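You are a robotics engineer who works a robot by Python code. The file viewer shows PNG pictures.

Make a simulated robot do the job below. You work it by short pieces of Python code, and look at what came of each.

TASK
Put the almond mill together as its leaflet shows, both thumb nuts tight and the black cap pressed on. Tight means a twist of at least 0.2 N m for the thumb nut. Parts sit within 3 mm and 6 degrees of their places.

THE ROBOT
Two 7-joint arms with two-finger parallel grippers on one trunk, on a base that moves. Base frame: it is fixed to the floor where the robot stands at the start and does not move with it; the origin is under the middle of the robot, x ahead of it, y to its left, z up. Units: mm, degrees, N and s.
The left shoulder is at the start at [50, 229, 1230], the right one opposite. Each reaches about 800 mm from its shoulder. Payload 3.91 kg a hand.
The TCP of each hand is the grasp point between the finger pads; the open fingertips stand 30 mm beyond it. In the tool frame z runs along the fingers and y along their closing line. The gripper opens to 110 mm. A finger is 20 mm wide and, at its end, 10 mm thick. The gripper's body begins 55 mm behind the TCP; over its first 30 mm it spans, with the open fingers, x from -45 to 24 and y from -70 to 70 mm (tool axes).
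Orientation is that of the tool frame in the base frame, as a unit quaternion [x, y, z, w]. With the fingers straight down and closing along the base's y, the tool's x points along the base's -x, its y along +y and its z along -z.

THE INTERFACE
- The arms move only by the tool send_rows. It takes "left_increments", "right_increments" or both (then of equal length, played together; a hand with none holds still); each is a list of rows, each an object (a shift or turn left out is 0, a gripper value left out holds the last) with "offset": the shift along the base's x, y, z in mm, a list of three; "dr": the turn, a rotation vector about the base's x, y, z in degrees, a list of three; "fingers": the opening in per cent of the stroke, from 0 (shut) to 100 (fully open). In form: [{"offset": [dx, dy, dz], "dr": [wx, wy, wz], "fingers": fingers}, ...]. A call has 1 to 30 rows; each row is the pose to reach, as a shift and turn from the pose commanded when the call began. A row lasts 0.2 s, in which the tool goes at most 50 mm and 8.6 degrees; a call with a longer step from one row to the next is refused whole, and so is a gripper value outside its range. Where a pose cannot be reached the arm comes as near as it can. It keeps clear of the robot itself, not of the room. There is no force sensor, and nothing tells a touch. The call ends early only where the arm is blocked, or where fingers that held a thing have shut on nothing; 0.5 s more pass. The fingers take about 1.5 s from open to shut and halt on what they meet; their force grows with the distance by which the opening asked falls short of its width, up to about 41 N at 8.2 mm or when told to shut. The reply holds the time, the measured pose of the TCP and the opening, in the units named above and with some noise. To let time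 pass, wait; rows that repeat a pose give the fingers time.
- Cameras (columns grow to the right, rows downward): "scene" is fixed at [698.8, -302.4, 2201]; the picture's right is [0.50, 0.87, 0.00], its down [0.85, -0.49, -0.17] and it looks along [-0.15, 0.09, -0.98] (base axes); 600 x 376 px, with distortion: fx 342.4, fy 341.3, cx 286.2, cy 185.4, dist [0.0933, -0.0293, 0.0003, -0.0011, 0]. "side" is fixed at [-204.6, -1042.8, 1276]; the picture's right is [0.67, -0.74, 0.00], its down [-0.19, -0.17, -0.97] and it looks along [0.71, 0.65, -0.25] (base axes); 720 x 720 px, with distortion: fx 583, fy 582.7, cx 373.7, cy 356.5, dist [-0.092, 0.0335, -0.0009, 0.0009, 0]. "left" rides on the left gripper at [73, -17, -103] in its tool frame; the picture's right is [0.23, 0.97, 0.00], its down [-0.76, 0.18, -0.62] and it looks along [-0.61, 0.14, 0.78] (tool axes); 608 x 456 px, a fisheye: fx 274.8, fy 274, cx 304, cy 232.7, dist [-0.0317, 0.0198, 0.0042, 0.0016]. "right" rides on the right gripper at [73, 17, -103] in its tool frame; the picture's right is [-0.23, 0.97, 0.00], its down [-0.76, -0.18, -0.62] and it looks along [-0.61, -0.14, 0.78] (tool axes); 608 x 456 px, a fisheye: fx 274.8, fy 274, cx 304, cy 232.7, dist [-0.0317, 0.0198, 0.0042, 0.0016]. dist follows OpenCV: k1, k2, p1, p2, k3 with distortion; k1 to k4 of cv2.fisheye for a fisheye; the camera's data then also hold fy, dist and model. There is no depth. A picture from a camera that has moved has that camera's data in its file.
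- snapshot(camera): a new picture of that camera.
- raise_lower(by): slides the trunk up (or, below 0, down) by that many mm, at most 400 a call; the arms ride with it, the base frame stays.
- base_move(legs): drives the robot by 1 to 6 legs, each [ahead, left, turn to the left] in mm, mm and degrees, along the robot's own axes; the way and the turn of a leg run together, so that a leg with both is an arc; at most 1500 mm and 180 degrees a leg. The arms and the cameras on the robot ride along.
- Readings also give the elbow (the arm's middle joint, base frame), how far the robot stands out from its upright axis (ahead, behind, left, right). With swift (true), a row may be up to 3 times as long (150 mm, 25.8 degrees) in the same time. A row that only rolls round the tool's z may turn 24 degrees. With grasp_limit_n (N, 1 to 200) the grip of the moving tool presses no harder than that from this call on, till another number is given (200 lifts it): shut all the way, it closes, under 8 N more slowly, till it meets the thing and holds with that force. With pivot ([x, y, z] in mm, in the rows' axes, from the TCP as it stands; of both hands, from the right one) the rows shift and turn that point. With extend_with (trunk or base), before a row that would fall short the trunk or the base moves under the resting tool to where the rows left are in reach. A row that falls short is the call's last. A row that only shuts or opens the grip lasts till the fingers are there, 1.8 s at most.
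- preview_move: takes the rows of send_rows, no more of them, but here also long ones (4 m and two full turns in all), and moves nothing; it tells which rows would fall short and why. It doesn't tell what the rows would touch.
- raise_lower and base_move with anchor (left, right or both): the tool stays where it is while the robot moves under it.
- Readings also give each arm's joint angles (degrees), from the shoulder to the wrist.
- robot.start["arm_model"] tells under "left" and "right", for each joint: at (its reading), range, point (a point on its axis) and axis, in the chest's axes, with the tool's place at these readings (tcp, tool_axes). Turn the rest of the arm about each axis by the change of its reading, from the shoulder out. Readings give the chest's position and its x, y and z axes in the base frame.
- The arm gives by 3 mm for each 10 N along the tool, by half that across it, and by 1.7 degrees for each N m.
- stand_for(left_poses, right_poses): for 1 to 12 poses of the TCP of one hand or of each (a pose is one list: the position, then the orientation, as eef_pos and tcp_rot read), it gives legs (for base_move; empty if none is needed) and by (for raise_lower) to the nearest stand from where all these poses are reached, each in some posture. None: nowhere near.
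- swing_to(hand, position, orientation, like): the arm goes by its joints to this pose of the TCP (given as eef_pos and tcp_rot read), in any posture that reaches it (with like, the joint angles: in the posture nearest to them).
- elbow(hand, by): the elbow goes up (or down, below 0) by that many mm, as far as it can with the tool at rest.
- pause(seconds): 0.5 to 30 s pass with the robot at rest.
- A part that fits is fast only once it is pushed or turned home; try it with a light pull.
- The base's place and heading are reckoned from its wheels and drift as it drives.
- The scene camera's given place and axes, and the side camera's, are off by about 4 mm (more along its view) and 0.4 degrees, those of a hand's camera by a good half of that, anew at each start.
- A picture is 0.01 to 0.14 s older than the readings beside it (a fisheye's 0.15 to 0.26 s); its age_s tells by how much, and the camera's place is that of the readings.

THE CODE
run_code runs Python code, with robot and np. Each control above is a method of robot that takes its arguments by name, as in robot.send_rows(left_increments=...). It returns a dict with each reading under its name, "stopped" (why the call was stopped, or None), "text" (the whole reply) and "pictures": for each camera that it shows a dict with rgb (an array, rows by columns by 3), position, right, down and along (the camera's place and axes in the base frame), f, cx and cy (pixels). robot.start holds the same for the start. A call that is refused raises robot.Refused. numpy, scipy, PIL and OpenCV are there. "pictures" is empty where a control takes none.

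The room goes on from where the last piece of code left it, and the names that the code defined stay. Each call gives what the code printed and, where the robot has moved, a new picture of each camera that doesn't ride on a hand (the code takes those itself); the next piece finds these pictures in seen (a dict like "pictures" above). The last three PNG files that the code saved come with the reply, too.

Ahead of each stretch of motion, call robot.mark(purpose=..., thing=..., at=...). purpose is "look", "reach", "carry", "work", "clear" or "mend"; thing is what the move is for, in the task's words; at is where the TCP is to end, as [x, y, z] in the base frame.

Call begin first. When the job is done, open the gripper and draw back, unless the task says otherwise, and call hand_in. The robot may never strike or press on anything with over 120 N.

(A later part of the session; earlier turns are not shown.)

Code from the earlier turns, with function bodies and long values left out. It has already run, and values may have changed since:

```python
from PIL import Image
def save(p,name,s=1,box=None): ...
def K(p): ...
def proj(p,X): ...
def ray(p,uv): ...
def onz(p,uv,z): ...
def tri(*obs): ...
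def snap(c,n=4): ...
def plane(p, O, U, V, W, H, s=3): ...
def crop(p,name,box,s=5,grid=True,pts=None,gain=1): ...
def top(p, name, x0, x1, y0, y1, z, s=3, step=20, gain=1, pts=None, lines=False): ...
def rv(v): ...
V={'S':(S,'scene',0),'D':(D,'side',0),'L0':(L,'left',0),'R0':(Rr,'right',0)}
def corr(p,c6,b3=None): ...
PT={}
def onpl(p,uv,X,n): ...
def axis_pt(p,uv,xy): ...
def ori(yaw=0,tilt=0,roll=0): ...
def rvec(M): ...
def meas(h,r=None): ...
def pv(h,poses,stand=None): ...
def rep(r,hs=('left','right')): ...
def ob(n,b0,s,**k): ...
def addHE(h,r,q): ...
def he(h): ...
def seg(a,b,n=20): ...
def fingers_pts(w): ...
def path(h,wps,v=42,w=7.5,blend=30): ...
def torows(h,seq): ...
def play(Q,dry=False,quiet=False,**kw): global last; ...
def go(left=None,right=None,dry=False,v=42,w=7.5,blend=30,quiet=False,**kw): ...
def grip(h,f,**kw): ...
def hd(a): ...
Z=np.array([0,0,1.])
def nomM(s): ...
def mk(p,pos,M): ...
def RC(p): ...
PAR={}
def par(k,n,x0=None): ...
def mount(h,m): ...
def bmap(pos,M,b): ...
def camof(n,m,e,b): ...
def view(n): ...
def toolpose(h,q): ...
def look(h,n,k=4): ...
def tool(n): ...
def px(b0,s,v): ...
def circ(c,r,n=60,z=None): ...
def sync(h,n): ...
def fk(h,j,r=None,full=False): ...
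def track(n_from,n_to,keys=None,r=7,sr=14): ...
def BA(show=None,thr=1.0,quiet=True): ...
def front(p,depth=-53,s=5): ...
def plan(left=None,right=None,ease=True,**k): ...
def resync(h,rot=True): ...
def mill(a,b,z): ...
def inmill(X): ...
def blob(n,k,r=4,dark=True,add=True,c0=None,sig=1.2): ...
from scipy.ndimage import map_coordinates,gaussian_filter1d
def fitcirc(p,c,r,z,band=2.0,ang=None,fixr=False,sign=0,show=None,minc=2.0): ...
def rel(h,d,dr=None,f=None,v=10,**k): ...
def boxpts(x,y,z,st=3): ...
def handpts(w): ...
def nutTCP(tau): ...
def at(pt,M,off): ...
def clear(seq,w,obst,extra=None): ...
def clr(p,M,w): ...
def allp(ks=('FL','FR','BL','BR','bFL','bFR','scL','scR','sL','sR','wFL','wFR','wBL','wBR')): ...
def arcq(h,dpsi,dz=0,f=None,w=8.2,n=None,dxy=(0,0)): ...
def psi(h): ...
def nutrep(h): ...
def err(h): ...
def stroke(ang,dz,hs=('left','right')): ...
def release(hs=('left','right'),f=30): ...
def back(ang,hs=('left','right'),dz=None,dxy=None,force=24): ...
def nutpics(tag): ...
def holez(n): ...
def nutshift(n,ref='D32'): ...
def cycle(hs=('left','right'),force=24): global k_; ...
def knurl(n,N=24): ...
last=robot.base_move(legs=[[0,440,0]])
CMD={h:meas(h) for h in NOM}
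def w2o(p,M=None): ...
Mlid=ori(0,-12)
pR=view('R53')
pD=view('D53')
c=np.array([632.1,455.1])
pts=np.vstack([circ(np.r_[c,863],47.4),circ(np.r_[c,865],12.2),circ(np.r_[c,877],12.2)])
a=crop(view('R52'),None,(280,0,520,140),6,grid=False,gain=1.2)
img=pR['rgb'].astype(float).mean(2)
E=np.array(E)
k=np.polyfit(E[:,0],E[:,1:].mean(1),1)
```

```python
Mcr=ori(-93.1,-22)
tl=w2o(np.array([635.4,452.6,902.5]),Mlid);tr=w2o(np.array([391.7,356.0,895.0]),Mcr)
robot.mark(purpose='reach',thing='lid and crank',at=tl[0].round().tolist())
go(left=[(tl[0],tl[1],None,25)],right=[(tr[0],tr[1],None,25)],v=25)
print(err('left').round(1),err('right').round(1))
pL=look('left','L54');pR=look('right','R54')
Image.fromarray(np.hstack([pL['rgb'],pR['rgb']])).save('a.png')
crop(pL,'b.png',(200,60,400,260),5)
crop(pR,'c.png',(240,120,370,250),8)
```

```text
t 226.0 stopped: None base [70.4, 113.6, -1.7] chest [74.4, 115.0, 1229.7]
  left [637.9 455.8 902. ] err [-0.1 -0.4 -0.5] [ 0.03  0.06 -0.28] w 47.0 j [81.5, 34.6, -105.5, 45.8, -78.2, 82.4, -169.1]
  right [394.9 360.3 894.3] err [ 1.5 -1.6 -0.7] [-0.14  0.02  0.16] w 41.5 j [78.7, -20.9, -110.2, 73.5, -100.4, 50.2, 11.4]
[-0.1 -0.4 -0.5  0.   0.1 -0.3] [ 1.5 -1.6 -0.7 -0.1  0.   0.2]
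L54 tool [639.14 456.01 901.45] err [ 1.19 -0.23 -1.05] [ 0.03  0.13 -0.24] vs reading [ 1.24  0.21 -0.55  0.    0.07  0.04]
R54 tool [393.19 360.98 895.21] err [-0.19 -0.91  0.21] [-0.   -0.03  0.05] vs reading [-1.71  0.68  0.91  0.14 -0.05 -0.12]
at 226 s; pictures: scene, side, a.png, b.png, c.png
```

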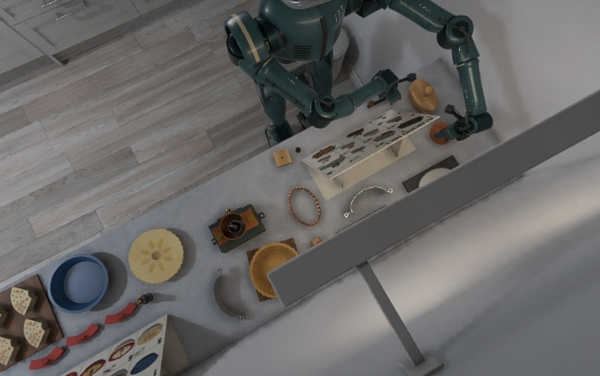

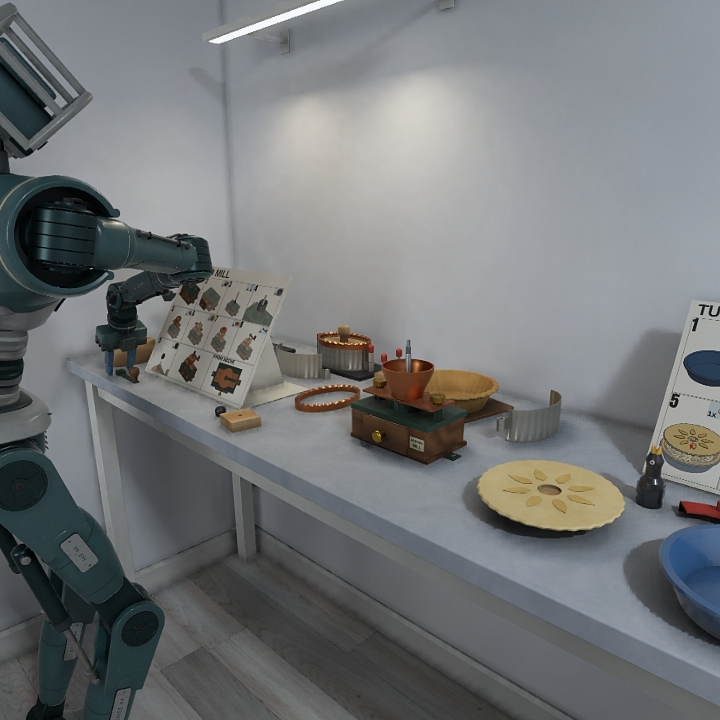

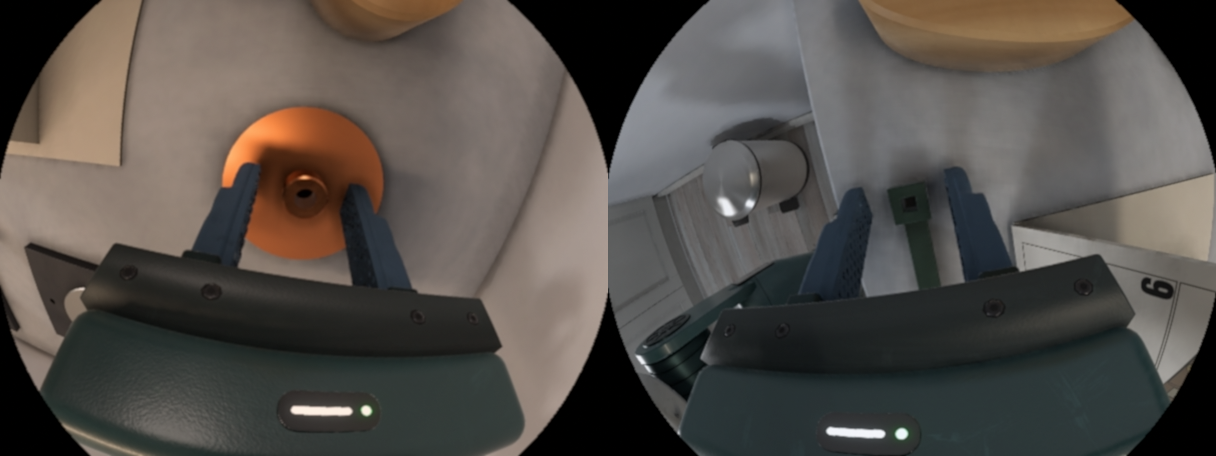

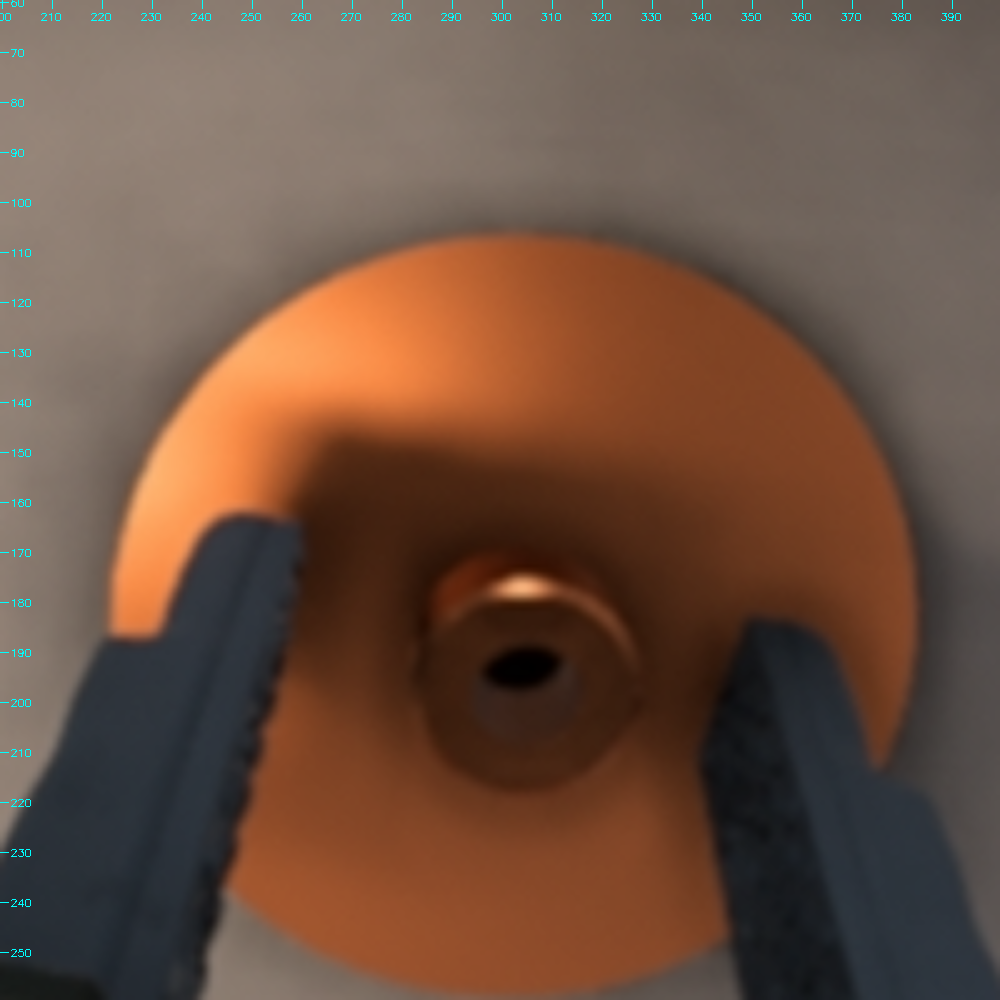

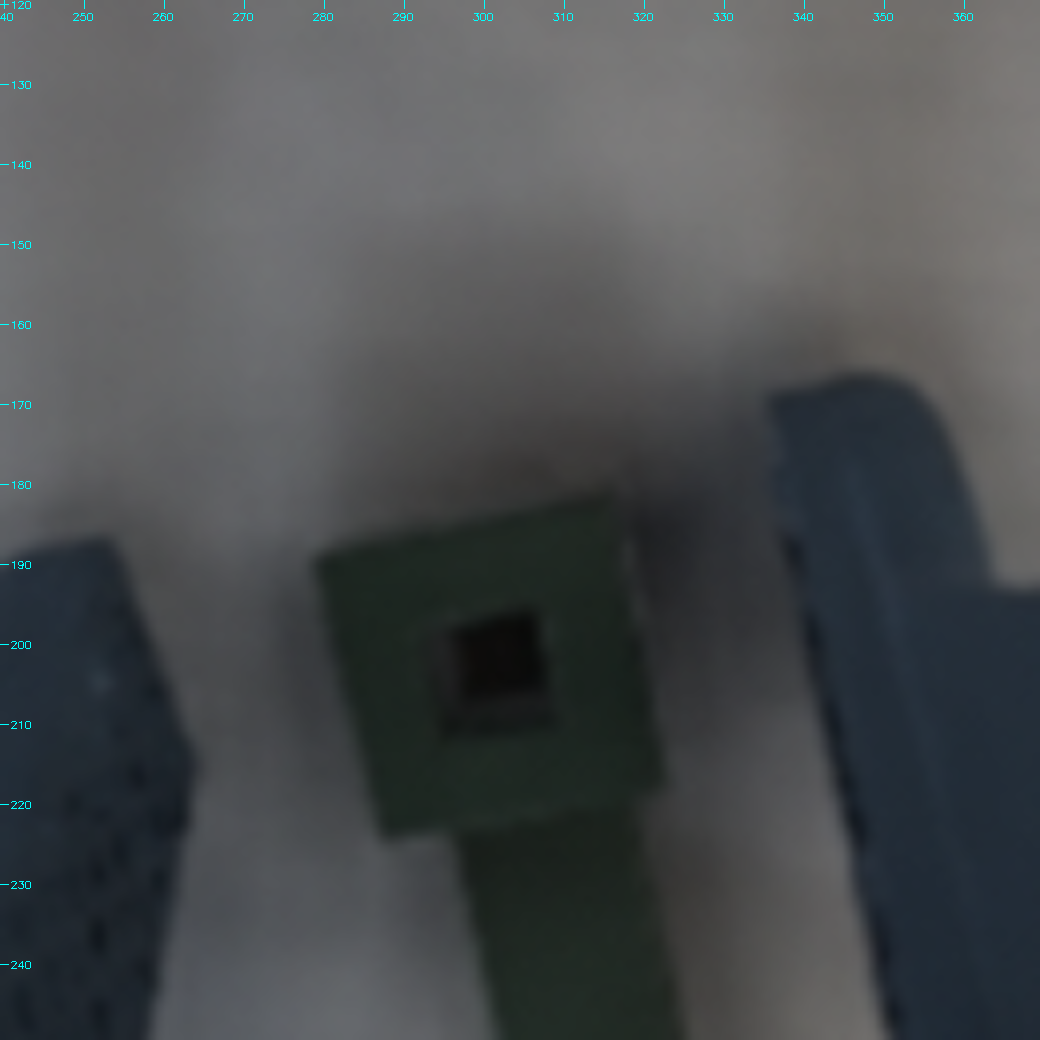

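```python
for z in (863,867,871):
    fitcirc(pL,(633,452.5),47,z,band=3,ang=[(-40,35),(85,265)])
for z in (880,885): fitcirc(pL,(633,452.5),12,z,band=2,ang=[(-70,70)],sign=1,fixr=True)
print(tool('L54')[0],tool('R54')[0])
hub=px((240,120),8,np.array([(314,562),(612,493),(665,786),(383,845)]))
for z in (868,871,874):
    X=onz(pR,hub,z);print(z,X.mean(0).round(2),np.linalg.norm(X-np.roll(X,1,0),axis=1).round(2),[round(np.degrees(np.arctan2(*(X[i]-X[i-1])[1::-1])),1) for i in range(4)])
```

```text
circle [633.87 454.53] r 47.72 z 863 n 64 / 64 mad 0.09
circle [632.67 454.07] r 46.46 z 867 n 64 / 64 mad 0.09
circle [631.46 453.6 ] r 45.20 z 871 n 64 / 64 mad 0.09
circle [632.77 454.08] r 12.00 z 880 n 35 / 35 mad 0.20
circle [630.65 453.54] r 12.00 z 885 n 35 / 35 mad 0.21
[636.58818144 452.38276589 901.44716252] [391.52106459 355.0905882  895.21284055]
Traceback (most recent call last):
  File "code88", line 7, in <module>
    X=onz(pR,hub,z);print(z,X.mean(0).round(2),np.linalg.norm(X-np.roll(X,1,0),axis=1).round(2),[round(np.degrees(np.arctan2(*(X[i]-X[i-1])[1::-1])),1) for i in range(4)])
                                                                                                                               ~^^^
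IndexError: index 2 is out of bounds for axis 0 with size 2
at 226 s; pictures: none, as the robot has not moved
```

```python
def pxs(b,s,U): return (np.array(U,float)+.5)/s-.5+np.array(b)
hub=pxs((240,120),8,[(314,562),(612,493),(665,786),(383,845)])
for z in (868,871,874):
    X=onz(pR,hub,z);print(z,X.mean(0).round(2),np.linalg.norm(X-np.roll(X,1,0),axis=1).round(2),[round(np.degrees(np.arctan2(*(X[i]-X[i-1])[1::-1])),1) for i in range(4)])
print(pR['position'])
top(pR,'a.png',370,415,320,385,871,s=14,step=5,gain=1.8,lines=True)
```

```text
868 [392.33 359.73 868.  ] [19.91 20.23 19.99 19.57] [np.float64(87.3), np.float64(-1.7), np.float64(-94.6), np.float64(178.1)]
871 [392.75 360.22 871.  ] [19.49 19.8  19.57 19.16] [np.float64(87.3), np.float64(-1.7), np.float64(-94.6), np.float64(178.1)]
874 [393.17 360.71 874.  ] [19.07 19.38 19.15 18.75] [np.float64(87.3), np.float64(-1.7), np.float64(-94.6), np.float64(178.1)]
[ 412.41127363  383.10000968 1010.50877961]
at 226 s; pictures: a.png
```

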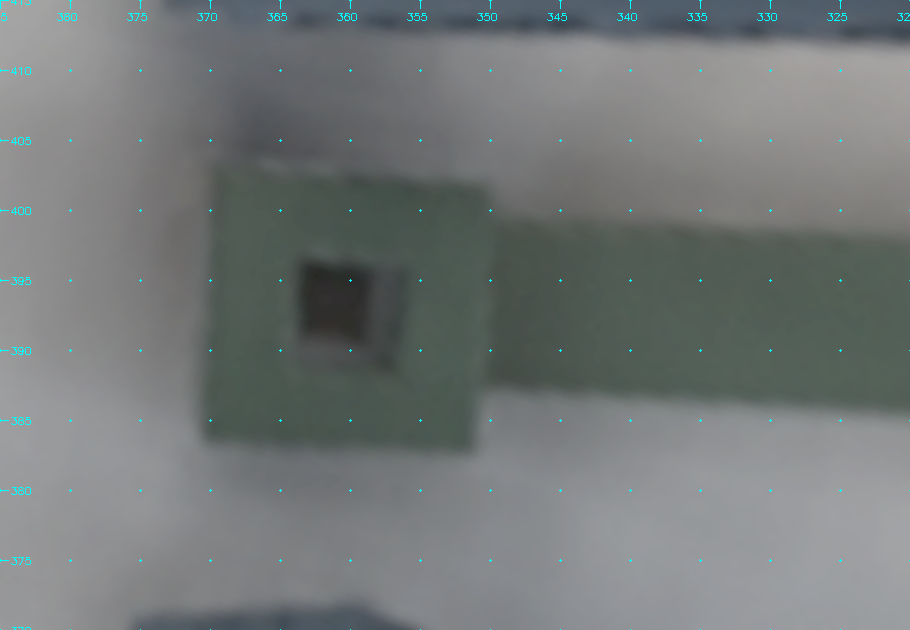

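```python
pl,Ml=CMD['left'];pr,Mr=CMD['right']
pl=pl+[0,1.8,-2.5];pr=pr+[1.0,-.5,-1.2]
play({'left':[(pl,Ml,38),(pl,Ml,32),(pl,Ml,0)],'right':[(pr,Mr,33),(pr,Mr,28),(pr,Mr,0)]},grasp_limit_n=38)
pL=look('left','L55');pR=look('right','R55')
crop(pL,'b.png',(200,90,400,280),5,gain=1.3)
crop(pR,'c.png',(240,140,370,270),8,gain=1.6)
```

```text
t 227.1 stopped: None base [70.4, 113.6, -1.7] chest [74.3, 115.0, 1229.8]
  left [638.4 456.  900.7] err [ 0.4 -2.   0.7] [ 0.03  0.06 -0.28] w 22.7 j [81.2, 34.6, -105.5, 45.5, -78.3, 82.2, -169.5]
  right [392.5 360.5 894.9] err [-1.9 -0.9  1.1] [-0.14  0.02  0.16] w 19.4 j [78.6, -20.9, -110.3, 73.3, -100.4, 50.0, 11.3]
L55 tool [638.46 456.74 898.73] err [ 0.51 -1.3  -1.27] [ 0.07  0.16 -0.19] vs reading [ 0.06  0.74 -1.97  0.04  0.1   0.09]
R55 tool [393.22 361.45 893.09] err [-1.16  0.06 -0.71] [-0.05  0.12  0.15] vs reading [ 0.72  0.95 -1.81  0.09  0.1  -0.02]
at 227 s; pictures: scene, side, b.png, c.png
```

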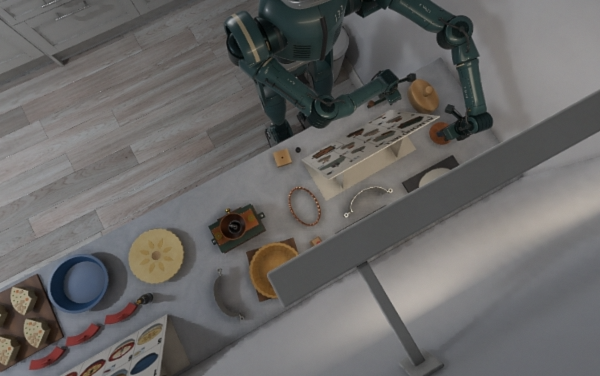

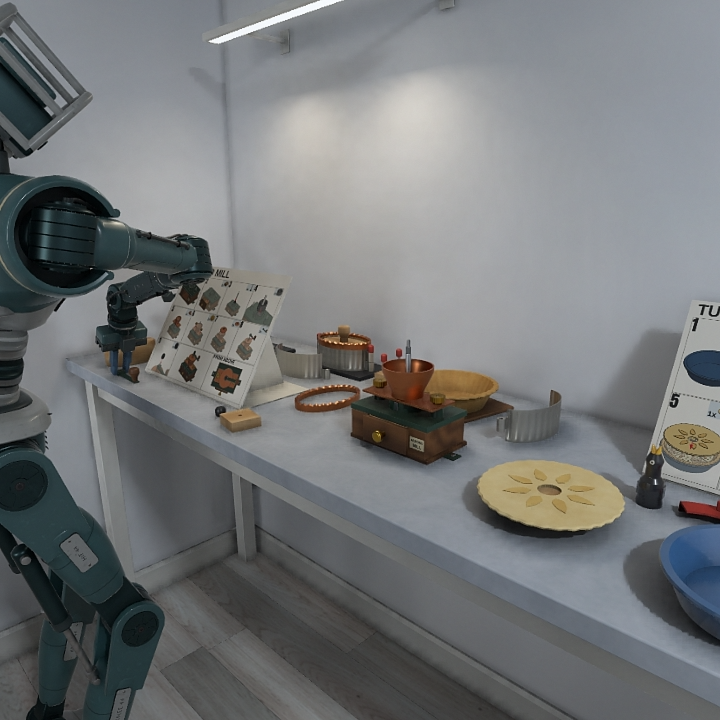

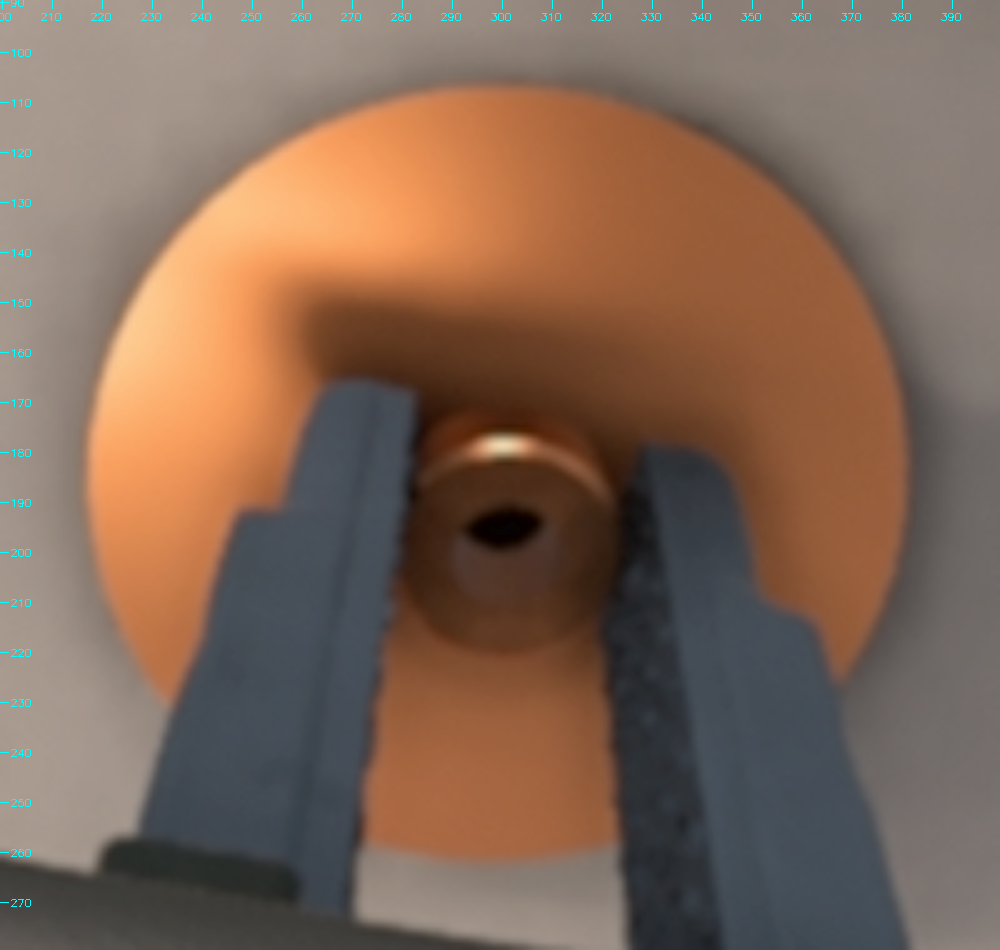

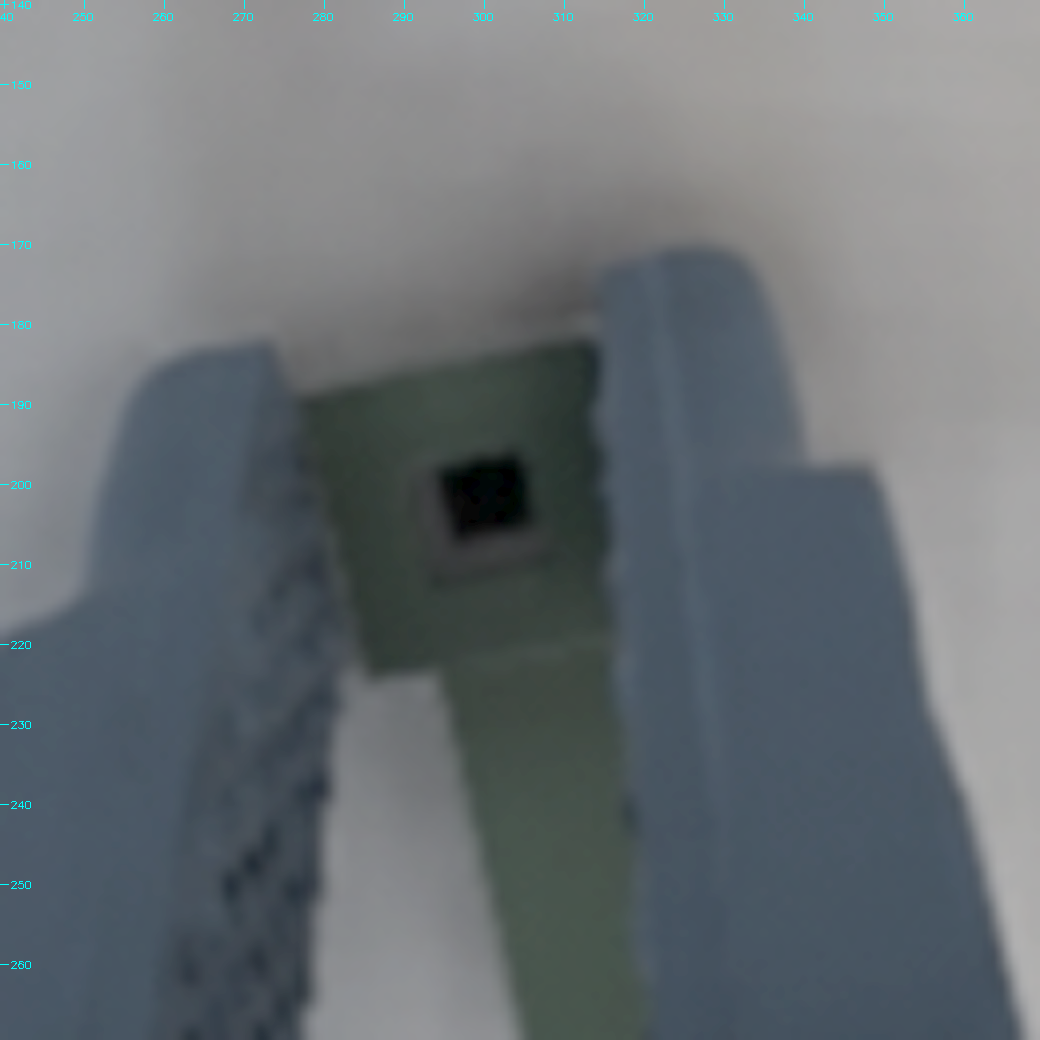

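```python
cL,rL=fitcirc(pL,(633,453.5),47.5,863,band=3,ang=[(-15,15),(85,265)])
p,M=tool('L55');print(p)
LIDZ=dict(edge=863-860.3,top=879.5-860.3)
offLid=M.T@(np.r_[cL[:2],860.3]-p);axLid=M.T@Z;print('lid bottom centre in tool',offLid,axLid, np.r_[cL[:2],860.3]-p)
top(pR,'a.png',370,415,320,385,872,s=14,step=5,gain=1.8,lines=True)
print(tool('R55')[0])
pl,Ml=CMD['left'];pr,Mr=CMD['right']
WL=[(pl+[0,0,30],Ml,None,25),(np.array([636,456,1215.]),Ml,None,45),(np.array([625,330,1220.]),Ml,None,45),(np.array([545,90,1205.]),rv([0,0,45])@Ml,None,45)]
WR=[(pr+[0,0,30],Mr,None,25),(np.array([392,350,1000.]),Mr,None,30),(np.array([395,100,1075.]),Mr,None,45),(np.array([404,-160,1090.]),Mr,None,45)]
go(left=WL,right=WR,dry=True)
```

```text
circle [633.86 453.23] r 47.82 z 863 n 52 / 53 mad 0.01
[635.902881   453.10041166 898.73097721]
lid bottom centre in tool [-6.10306589  0.07848949 37.99825417] [ 0.21071889  0.0011986  -0.97754596] [ -2.04049543   0.13138838 -38.43097721]
[391.54789048 355.56077197 893.08508759]
20 rows: every row is in reach
at 227 s; pictures: scene, side, a.png
```

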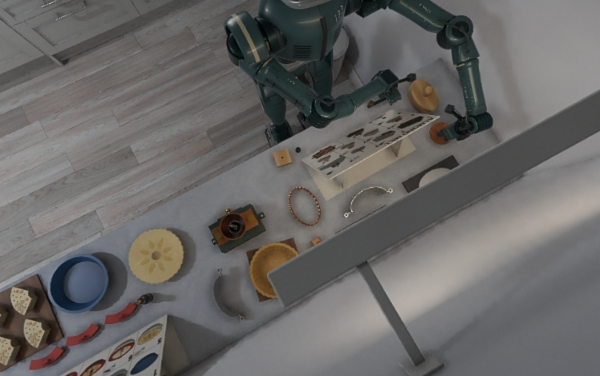

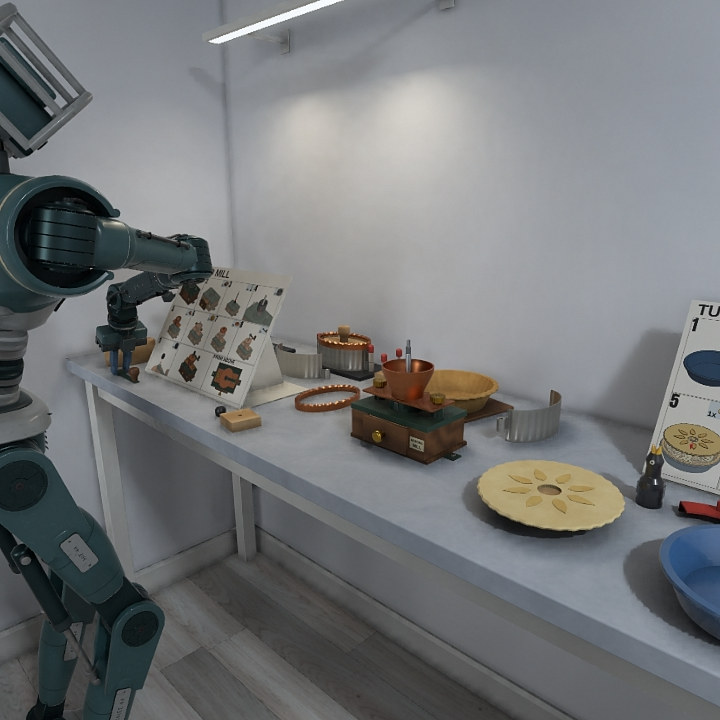

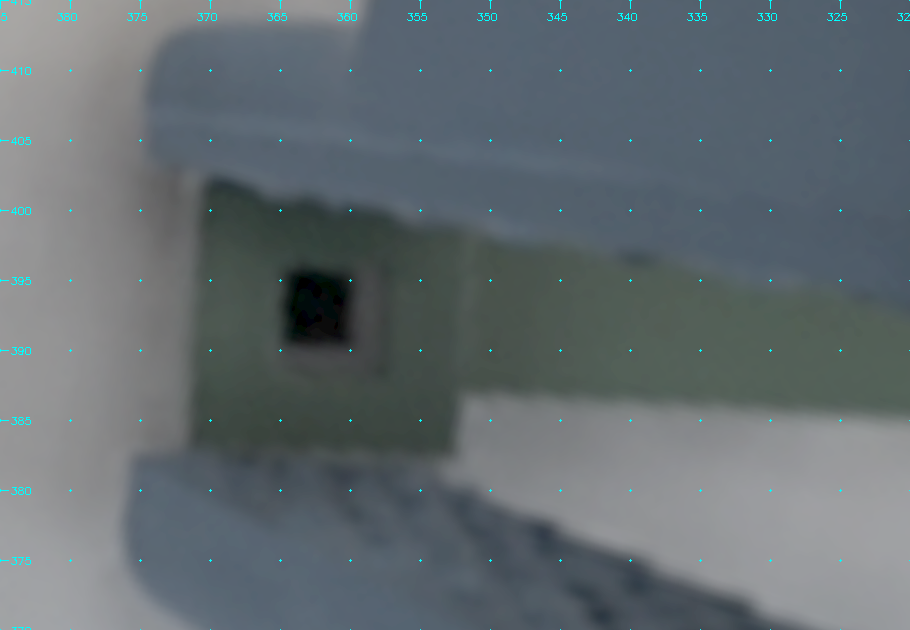

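```python
p,M=tool('R55');offHubTop=M.T@(np.array([392.2,361.4,872])-p);Rcr=M.T@rv([0,0,-93.1]);print(offHubTop)
robot.mark(purpose='carry',thing='lid and crank',at=[545,-350,1205])
go(left=WL,right=WR)
print({k:v for k,v in last.items() if 'elbow' in k})
pL=look('left','L56');pR=look('right','R56')
Image.fromarray(np.hstack([pL['rgb'],pR['rgb']])).save('a.png')
crop(pL,'b.png',(200,90,400,280),5,gain=1.3)
crop(pR,'c.png',(240,140,370,270),8,gain=1.6)
```

```text
[-2.43881299  0.3920007  21.74859251]
t 231.5 stopped: None base [70.4, 113.6, -1.7] chest [74.5, 115.0, 1229.6]
  left [ 544.4   88.7 1205.5] err [-0.6 -1.3  0.5] [0.01 0.16 0.08] w 22.6 j [116.4, 9.7, -100.7, 70.3, -52.1, 90.4, -74.5]
  right [ 404.9 -163.5 1090.2] err [ 0.9 -3.5  0.2] [0.03 0.03 0.08] w 19.4 j [99.6, 83.0, -92.3, 127.1, -69.4, 79.2, -44.5]
{'left_elbow': [406.4, 366.2, 1360.1], 'right_elbow': [170.1, -421.1, 1239.7]}
L56 tool [ 542.98   89.75 1204.28] err [-2.02 -0.25 -0.72] [0.06 0.07 0.11] vs reading [-1.42  1.05 -1.22  0.05 -0.1   0.03]
R56 tool [ 402.77 -162.68 1089.8 ] err [-1.23 -2.68 -0.2 ] [0.07 0.03 0.09] vs reading [-2.13  0.82 -0.4   0.04  0.01  0.01]
at 232 s; pictures: scene, side, a.png, b.png, c.png
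```

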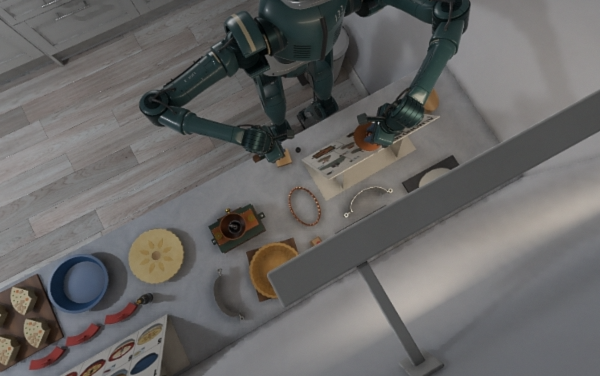

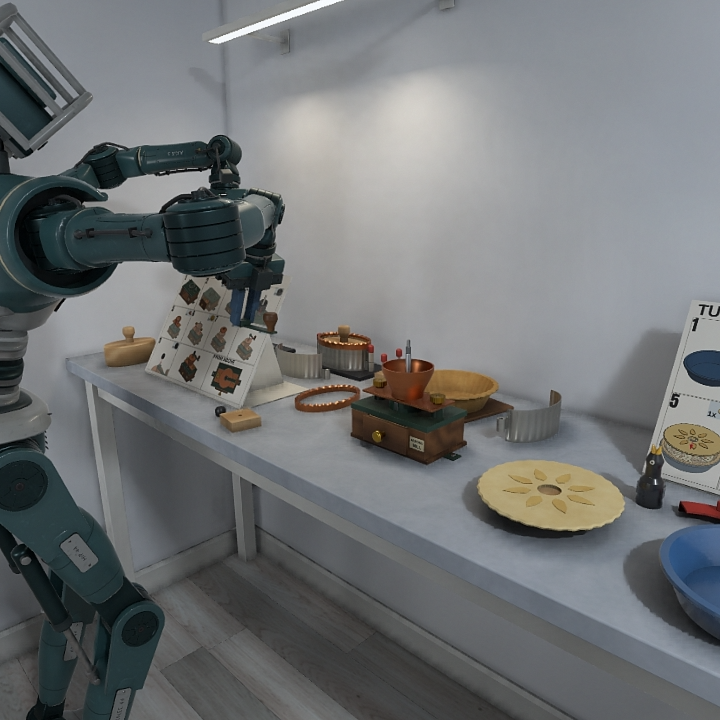

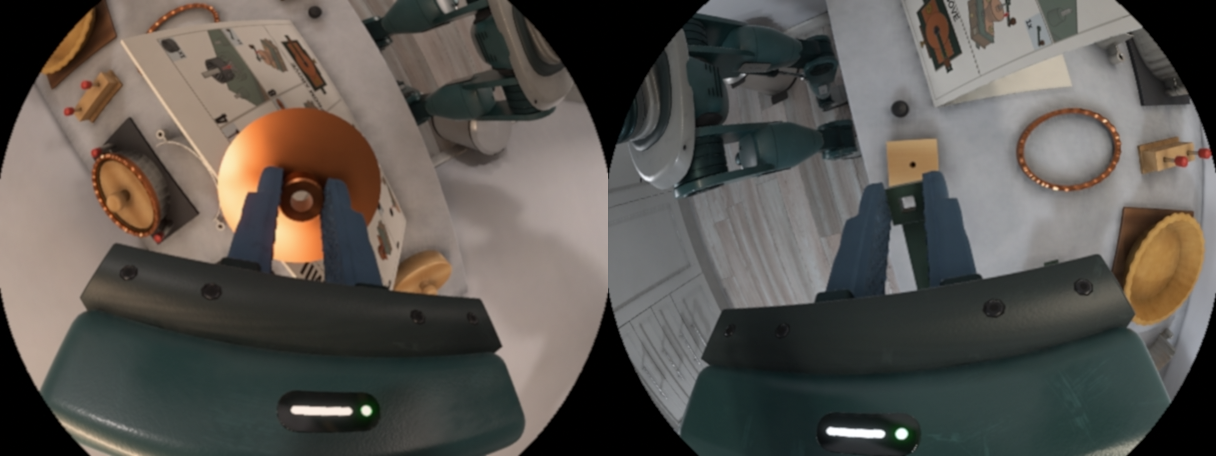

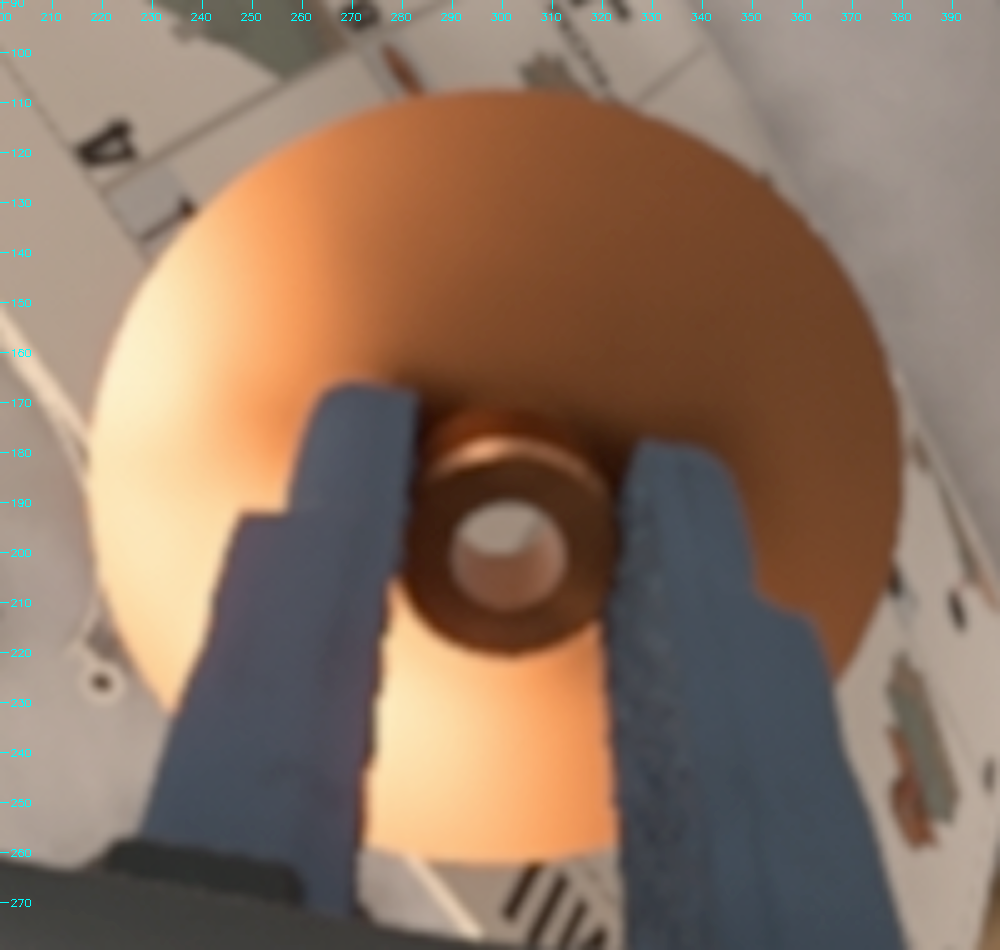

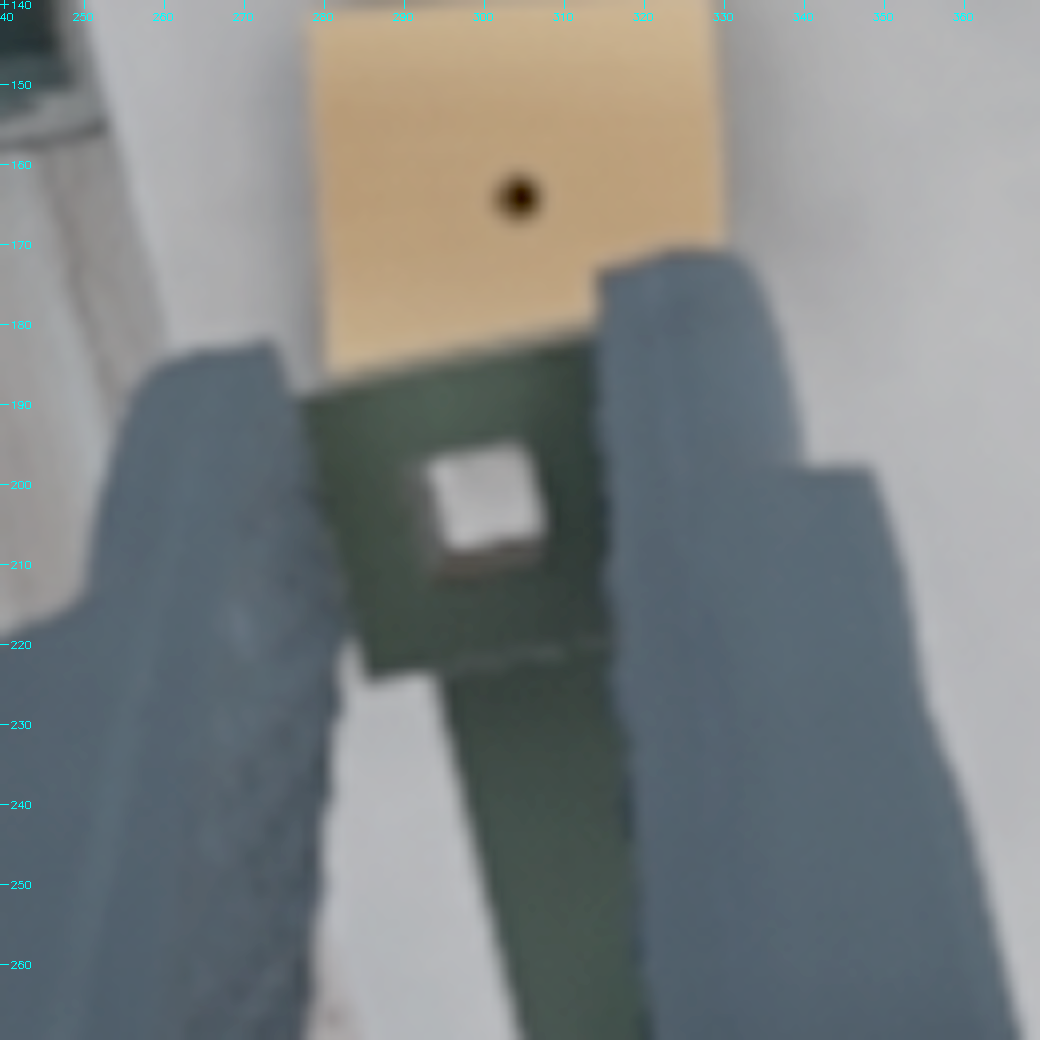

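```python
last=robot.base_move(legs=[[0,-430,0]]);print(last['stopped']);rep(last,['left','right'])
CUR=3;PAR['b3']=PAR['b2'].copy()*0
for h in('left','right'): CMD[h]=meas(h)
pL=look('left','L57');pR=look('right','R57');V['D57']=(snap('side',8),'side',0)
Image.fromarray(np.hstack([pL['rgb'],pR['rgb']])).save('a.png')
print({k:PT[k].round(1) for k in PT})
```

```text
None
t 235.7 stopped: None base [63.2, -316.5, -2.2] chest [63.0, -319.7, 1229.3]
  left [ 533.8 -350.8 1204.3] err [ -11.2 -440.8   -0.7] [ 0.32  0.13 -0.71] w 22.6 j [116.4, 9.7, -100.7, 70.3, -52.1, 90.4, -74.5]
  right [ 388.6 -601.4 1090.7] err [ -15.4 -441.4    0.7] [ 0.03 -0.01 -0.58] w 19.4 j [99.6, 83.0, -92.3, 127.1, -69.5, 79.1, -44.5]
L57 tool [ 532.19 -351.07 1204.24] err [-1.61 -0.27 -0.06] [-0.26  0.04  0.09] vs reading [-1.61 -0.27 -0.06 -0.26  0.04  0.09]
R57 tool [ 388.14 -601.24 1090.13] err [-0.46  0.16 -0.57] [-0.02  0.07 -0.08] vs reading [-0.46  0.16 -0.57 -0.02  0.07 -0.08]
{'BL': array([ 612.3, -344.7,  924.3]), 'BR': array([ 607.7, -520.1,  924.8]), 'FL': array([ 500.9, -342.3,  924.5]), 'FR': array([ 496.5, -517.1,  924.7]), 'bFL': array([ 500.5, -341.2,  860.9]), 'bFR': array([ 495.7, -519.1,  861. ]), 'bush': array([ 552.4, -431.2,  925.1]), 'dBL': array([ 780.8, -662.8,  904.7]), 'dBR': array([ 776.3, -750.2,  905.7]), 'hBL': array([ 430. , -232.8,  863.5]), 'hBR': array([ 427.2, -391.7,  862.6]), 'hFL': array([ 366.6, -230.9,  862.5]), 'hFR': array([ 364.2, -390.7,  862.4]), 'hL': array([ 397.7, -245.8,  863.3]), 'hR': array([ 395.4, -377.4,  863.3]), 'n1': array([ 439.2, -606.7,  873.5]), 'n2': array([ 534.9, -267.8,  873.3]), 'ring': array([ 404.9, -471.5,  886.5]), 'sL': array([ 554.5, -365.2,  960.1]), 'sR': array([ 550.7, -496.7,  959.9]), 'scL': array([ 555. , -329.3,  864.3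]), 'scR': array([ 549.8, -533.5,  864.8]), 'tip': array([ 397.4, -143.6, 1001. ]), 'wBL': array([ 433.9, -120. ,  877. ]), 'wBR': array([ 421.2, -179.7,  878.2]), 'wFL': array([ 374.1, -107.7,  878.5]), 'wFR': array([ 362. , -166.9,  879.5]), 'dbFL': array([ 677.5, -653.4,  861.3]), 'dbFR': array([ 674.1, -751.7,  860.3]), 'hub': array([393.9, 361.4, 870.1]), 'lBR': array([442.5, -80.6, 870.2]), 'lTL': array([ 593.9,  331.9, 1126.1]), 'lTR': array([ 592.9,  -85.4, 1125.9]), 'wC': array([ 398. , -144.1,  881.8])}
at 236 s; pictures: scene, side, a.png
```

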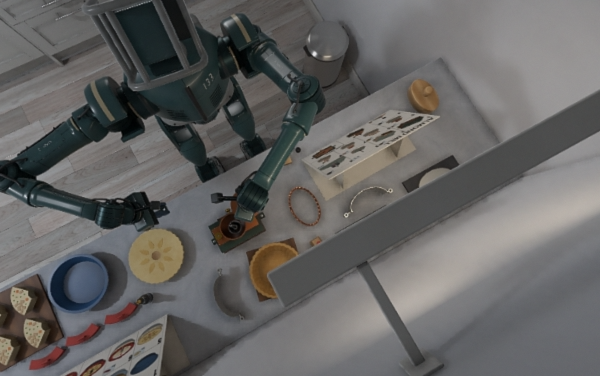

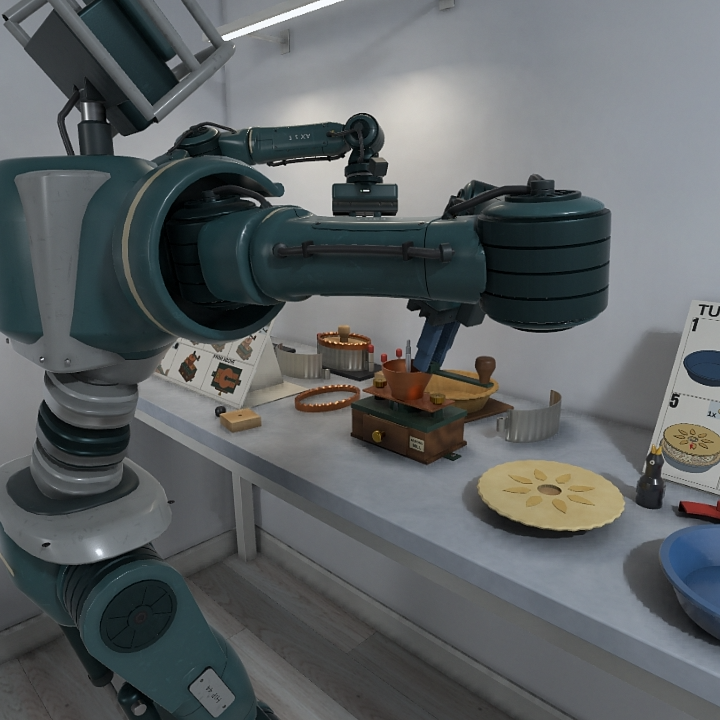

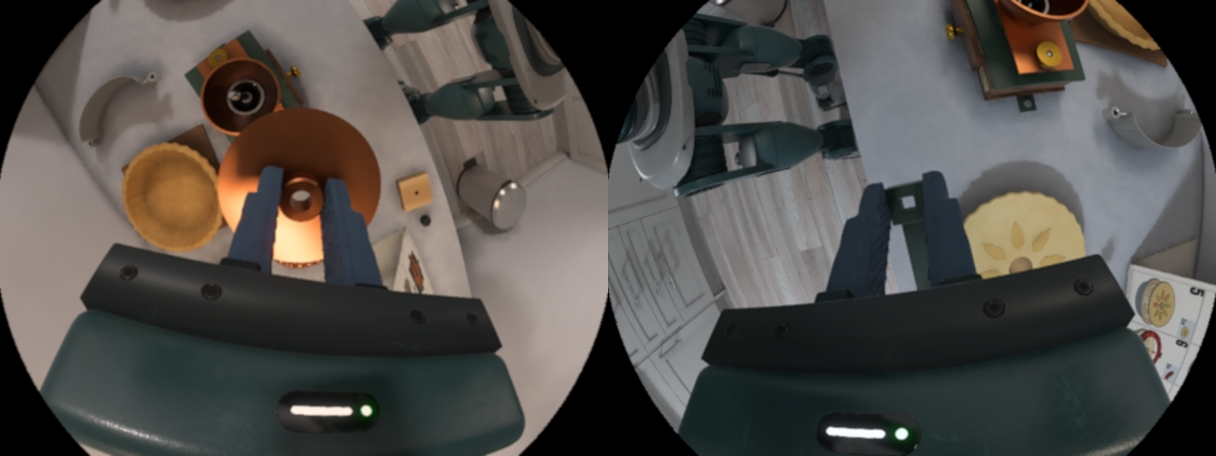

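```python
KP=['FL','FR','BL','BR','scL','scR','sL','sR','wC']
kp=lambda:np.array([PT[k] for k in KP])
crop(pL,'a.png',(175,20,315,145),8,pts=kp(),gain=1.3)
crop(pR,'b.png',(350,0,490,125),8,pts=kp(),gain=1.3)
crop(pL,'c.png',(385,160,455,240),8,pts=kp(),gain=1.1)
```

```text
at 236 s; pictures: a.png, b.png, c.png
```

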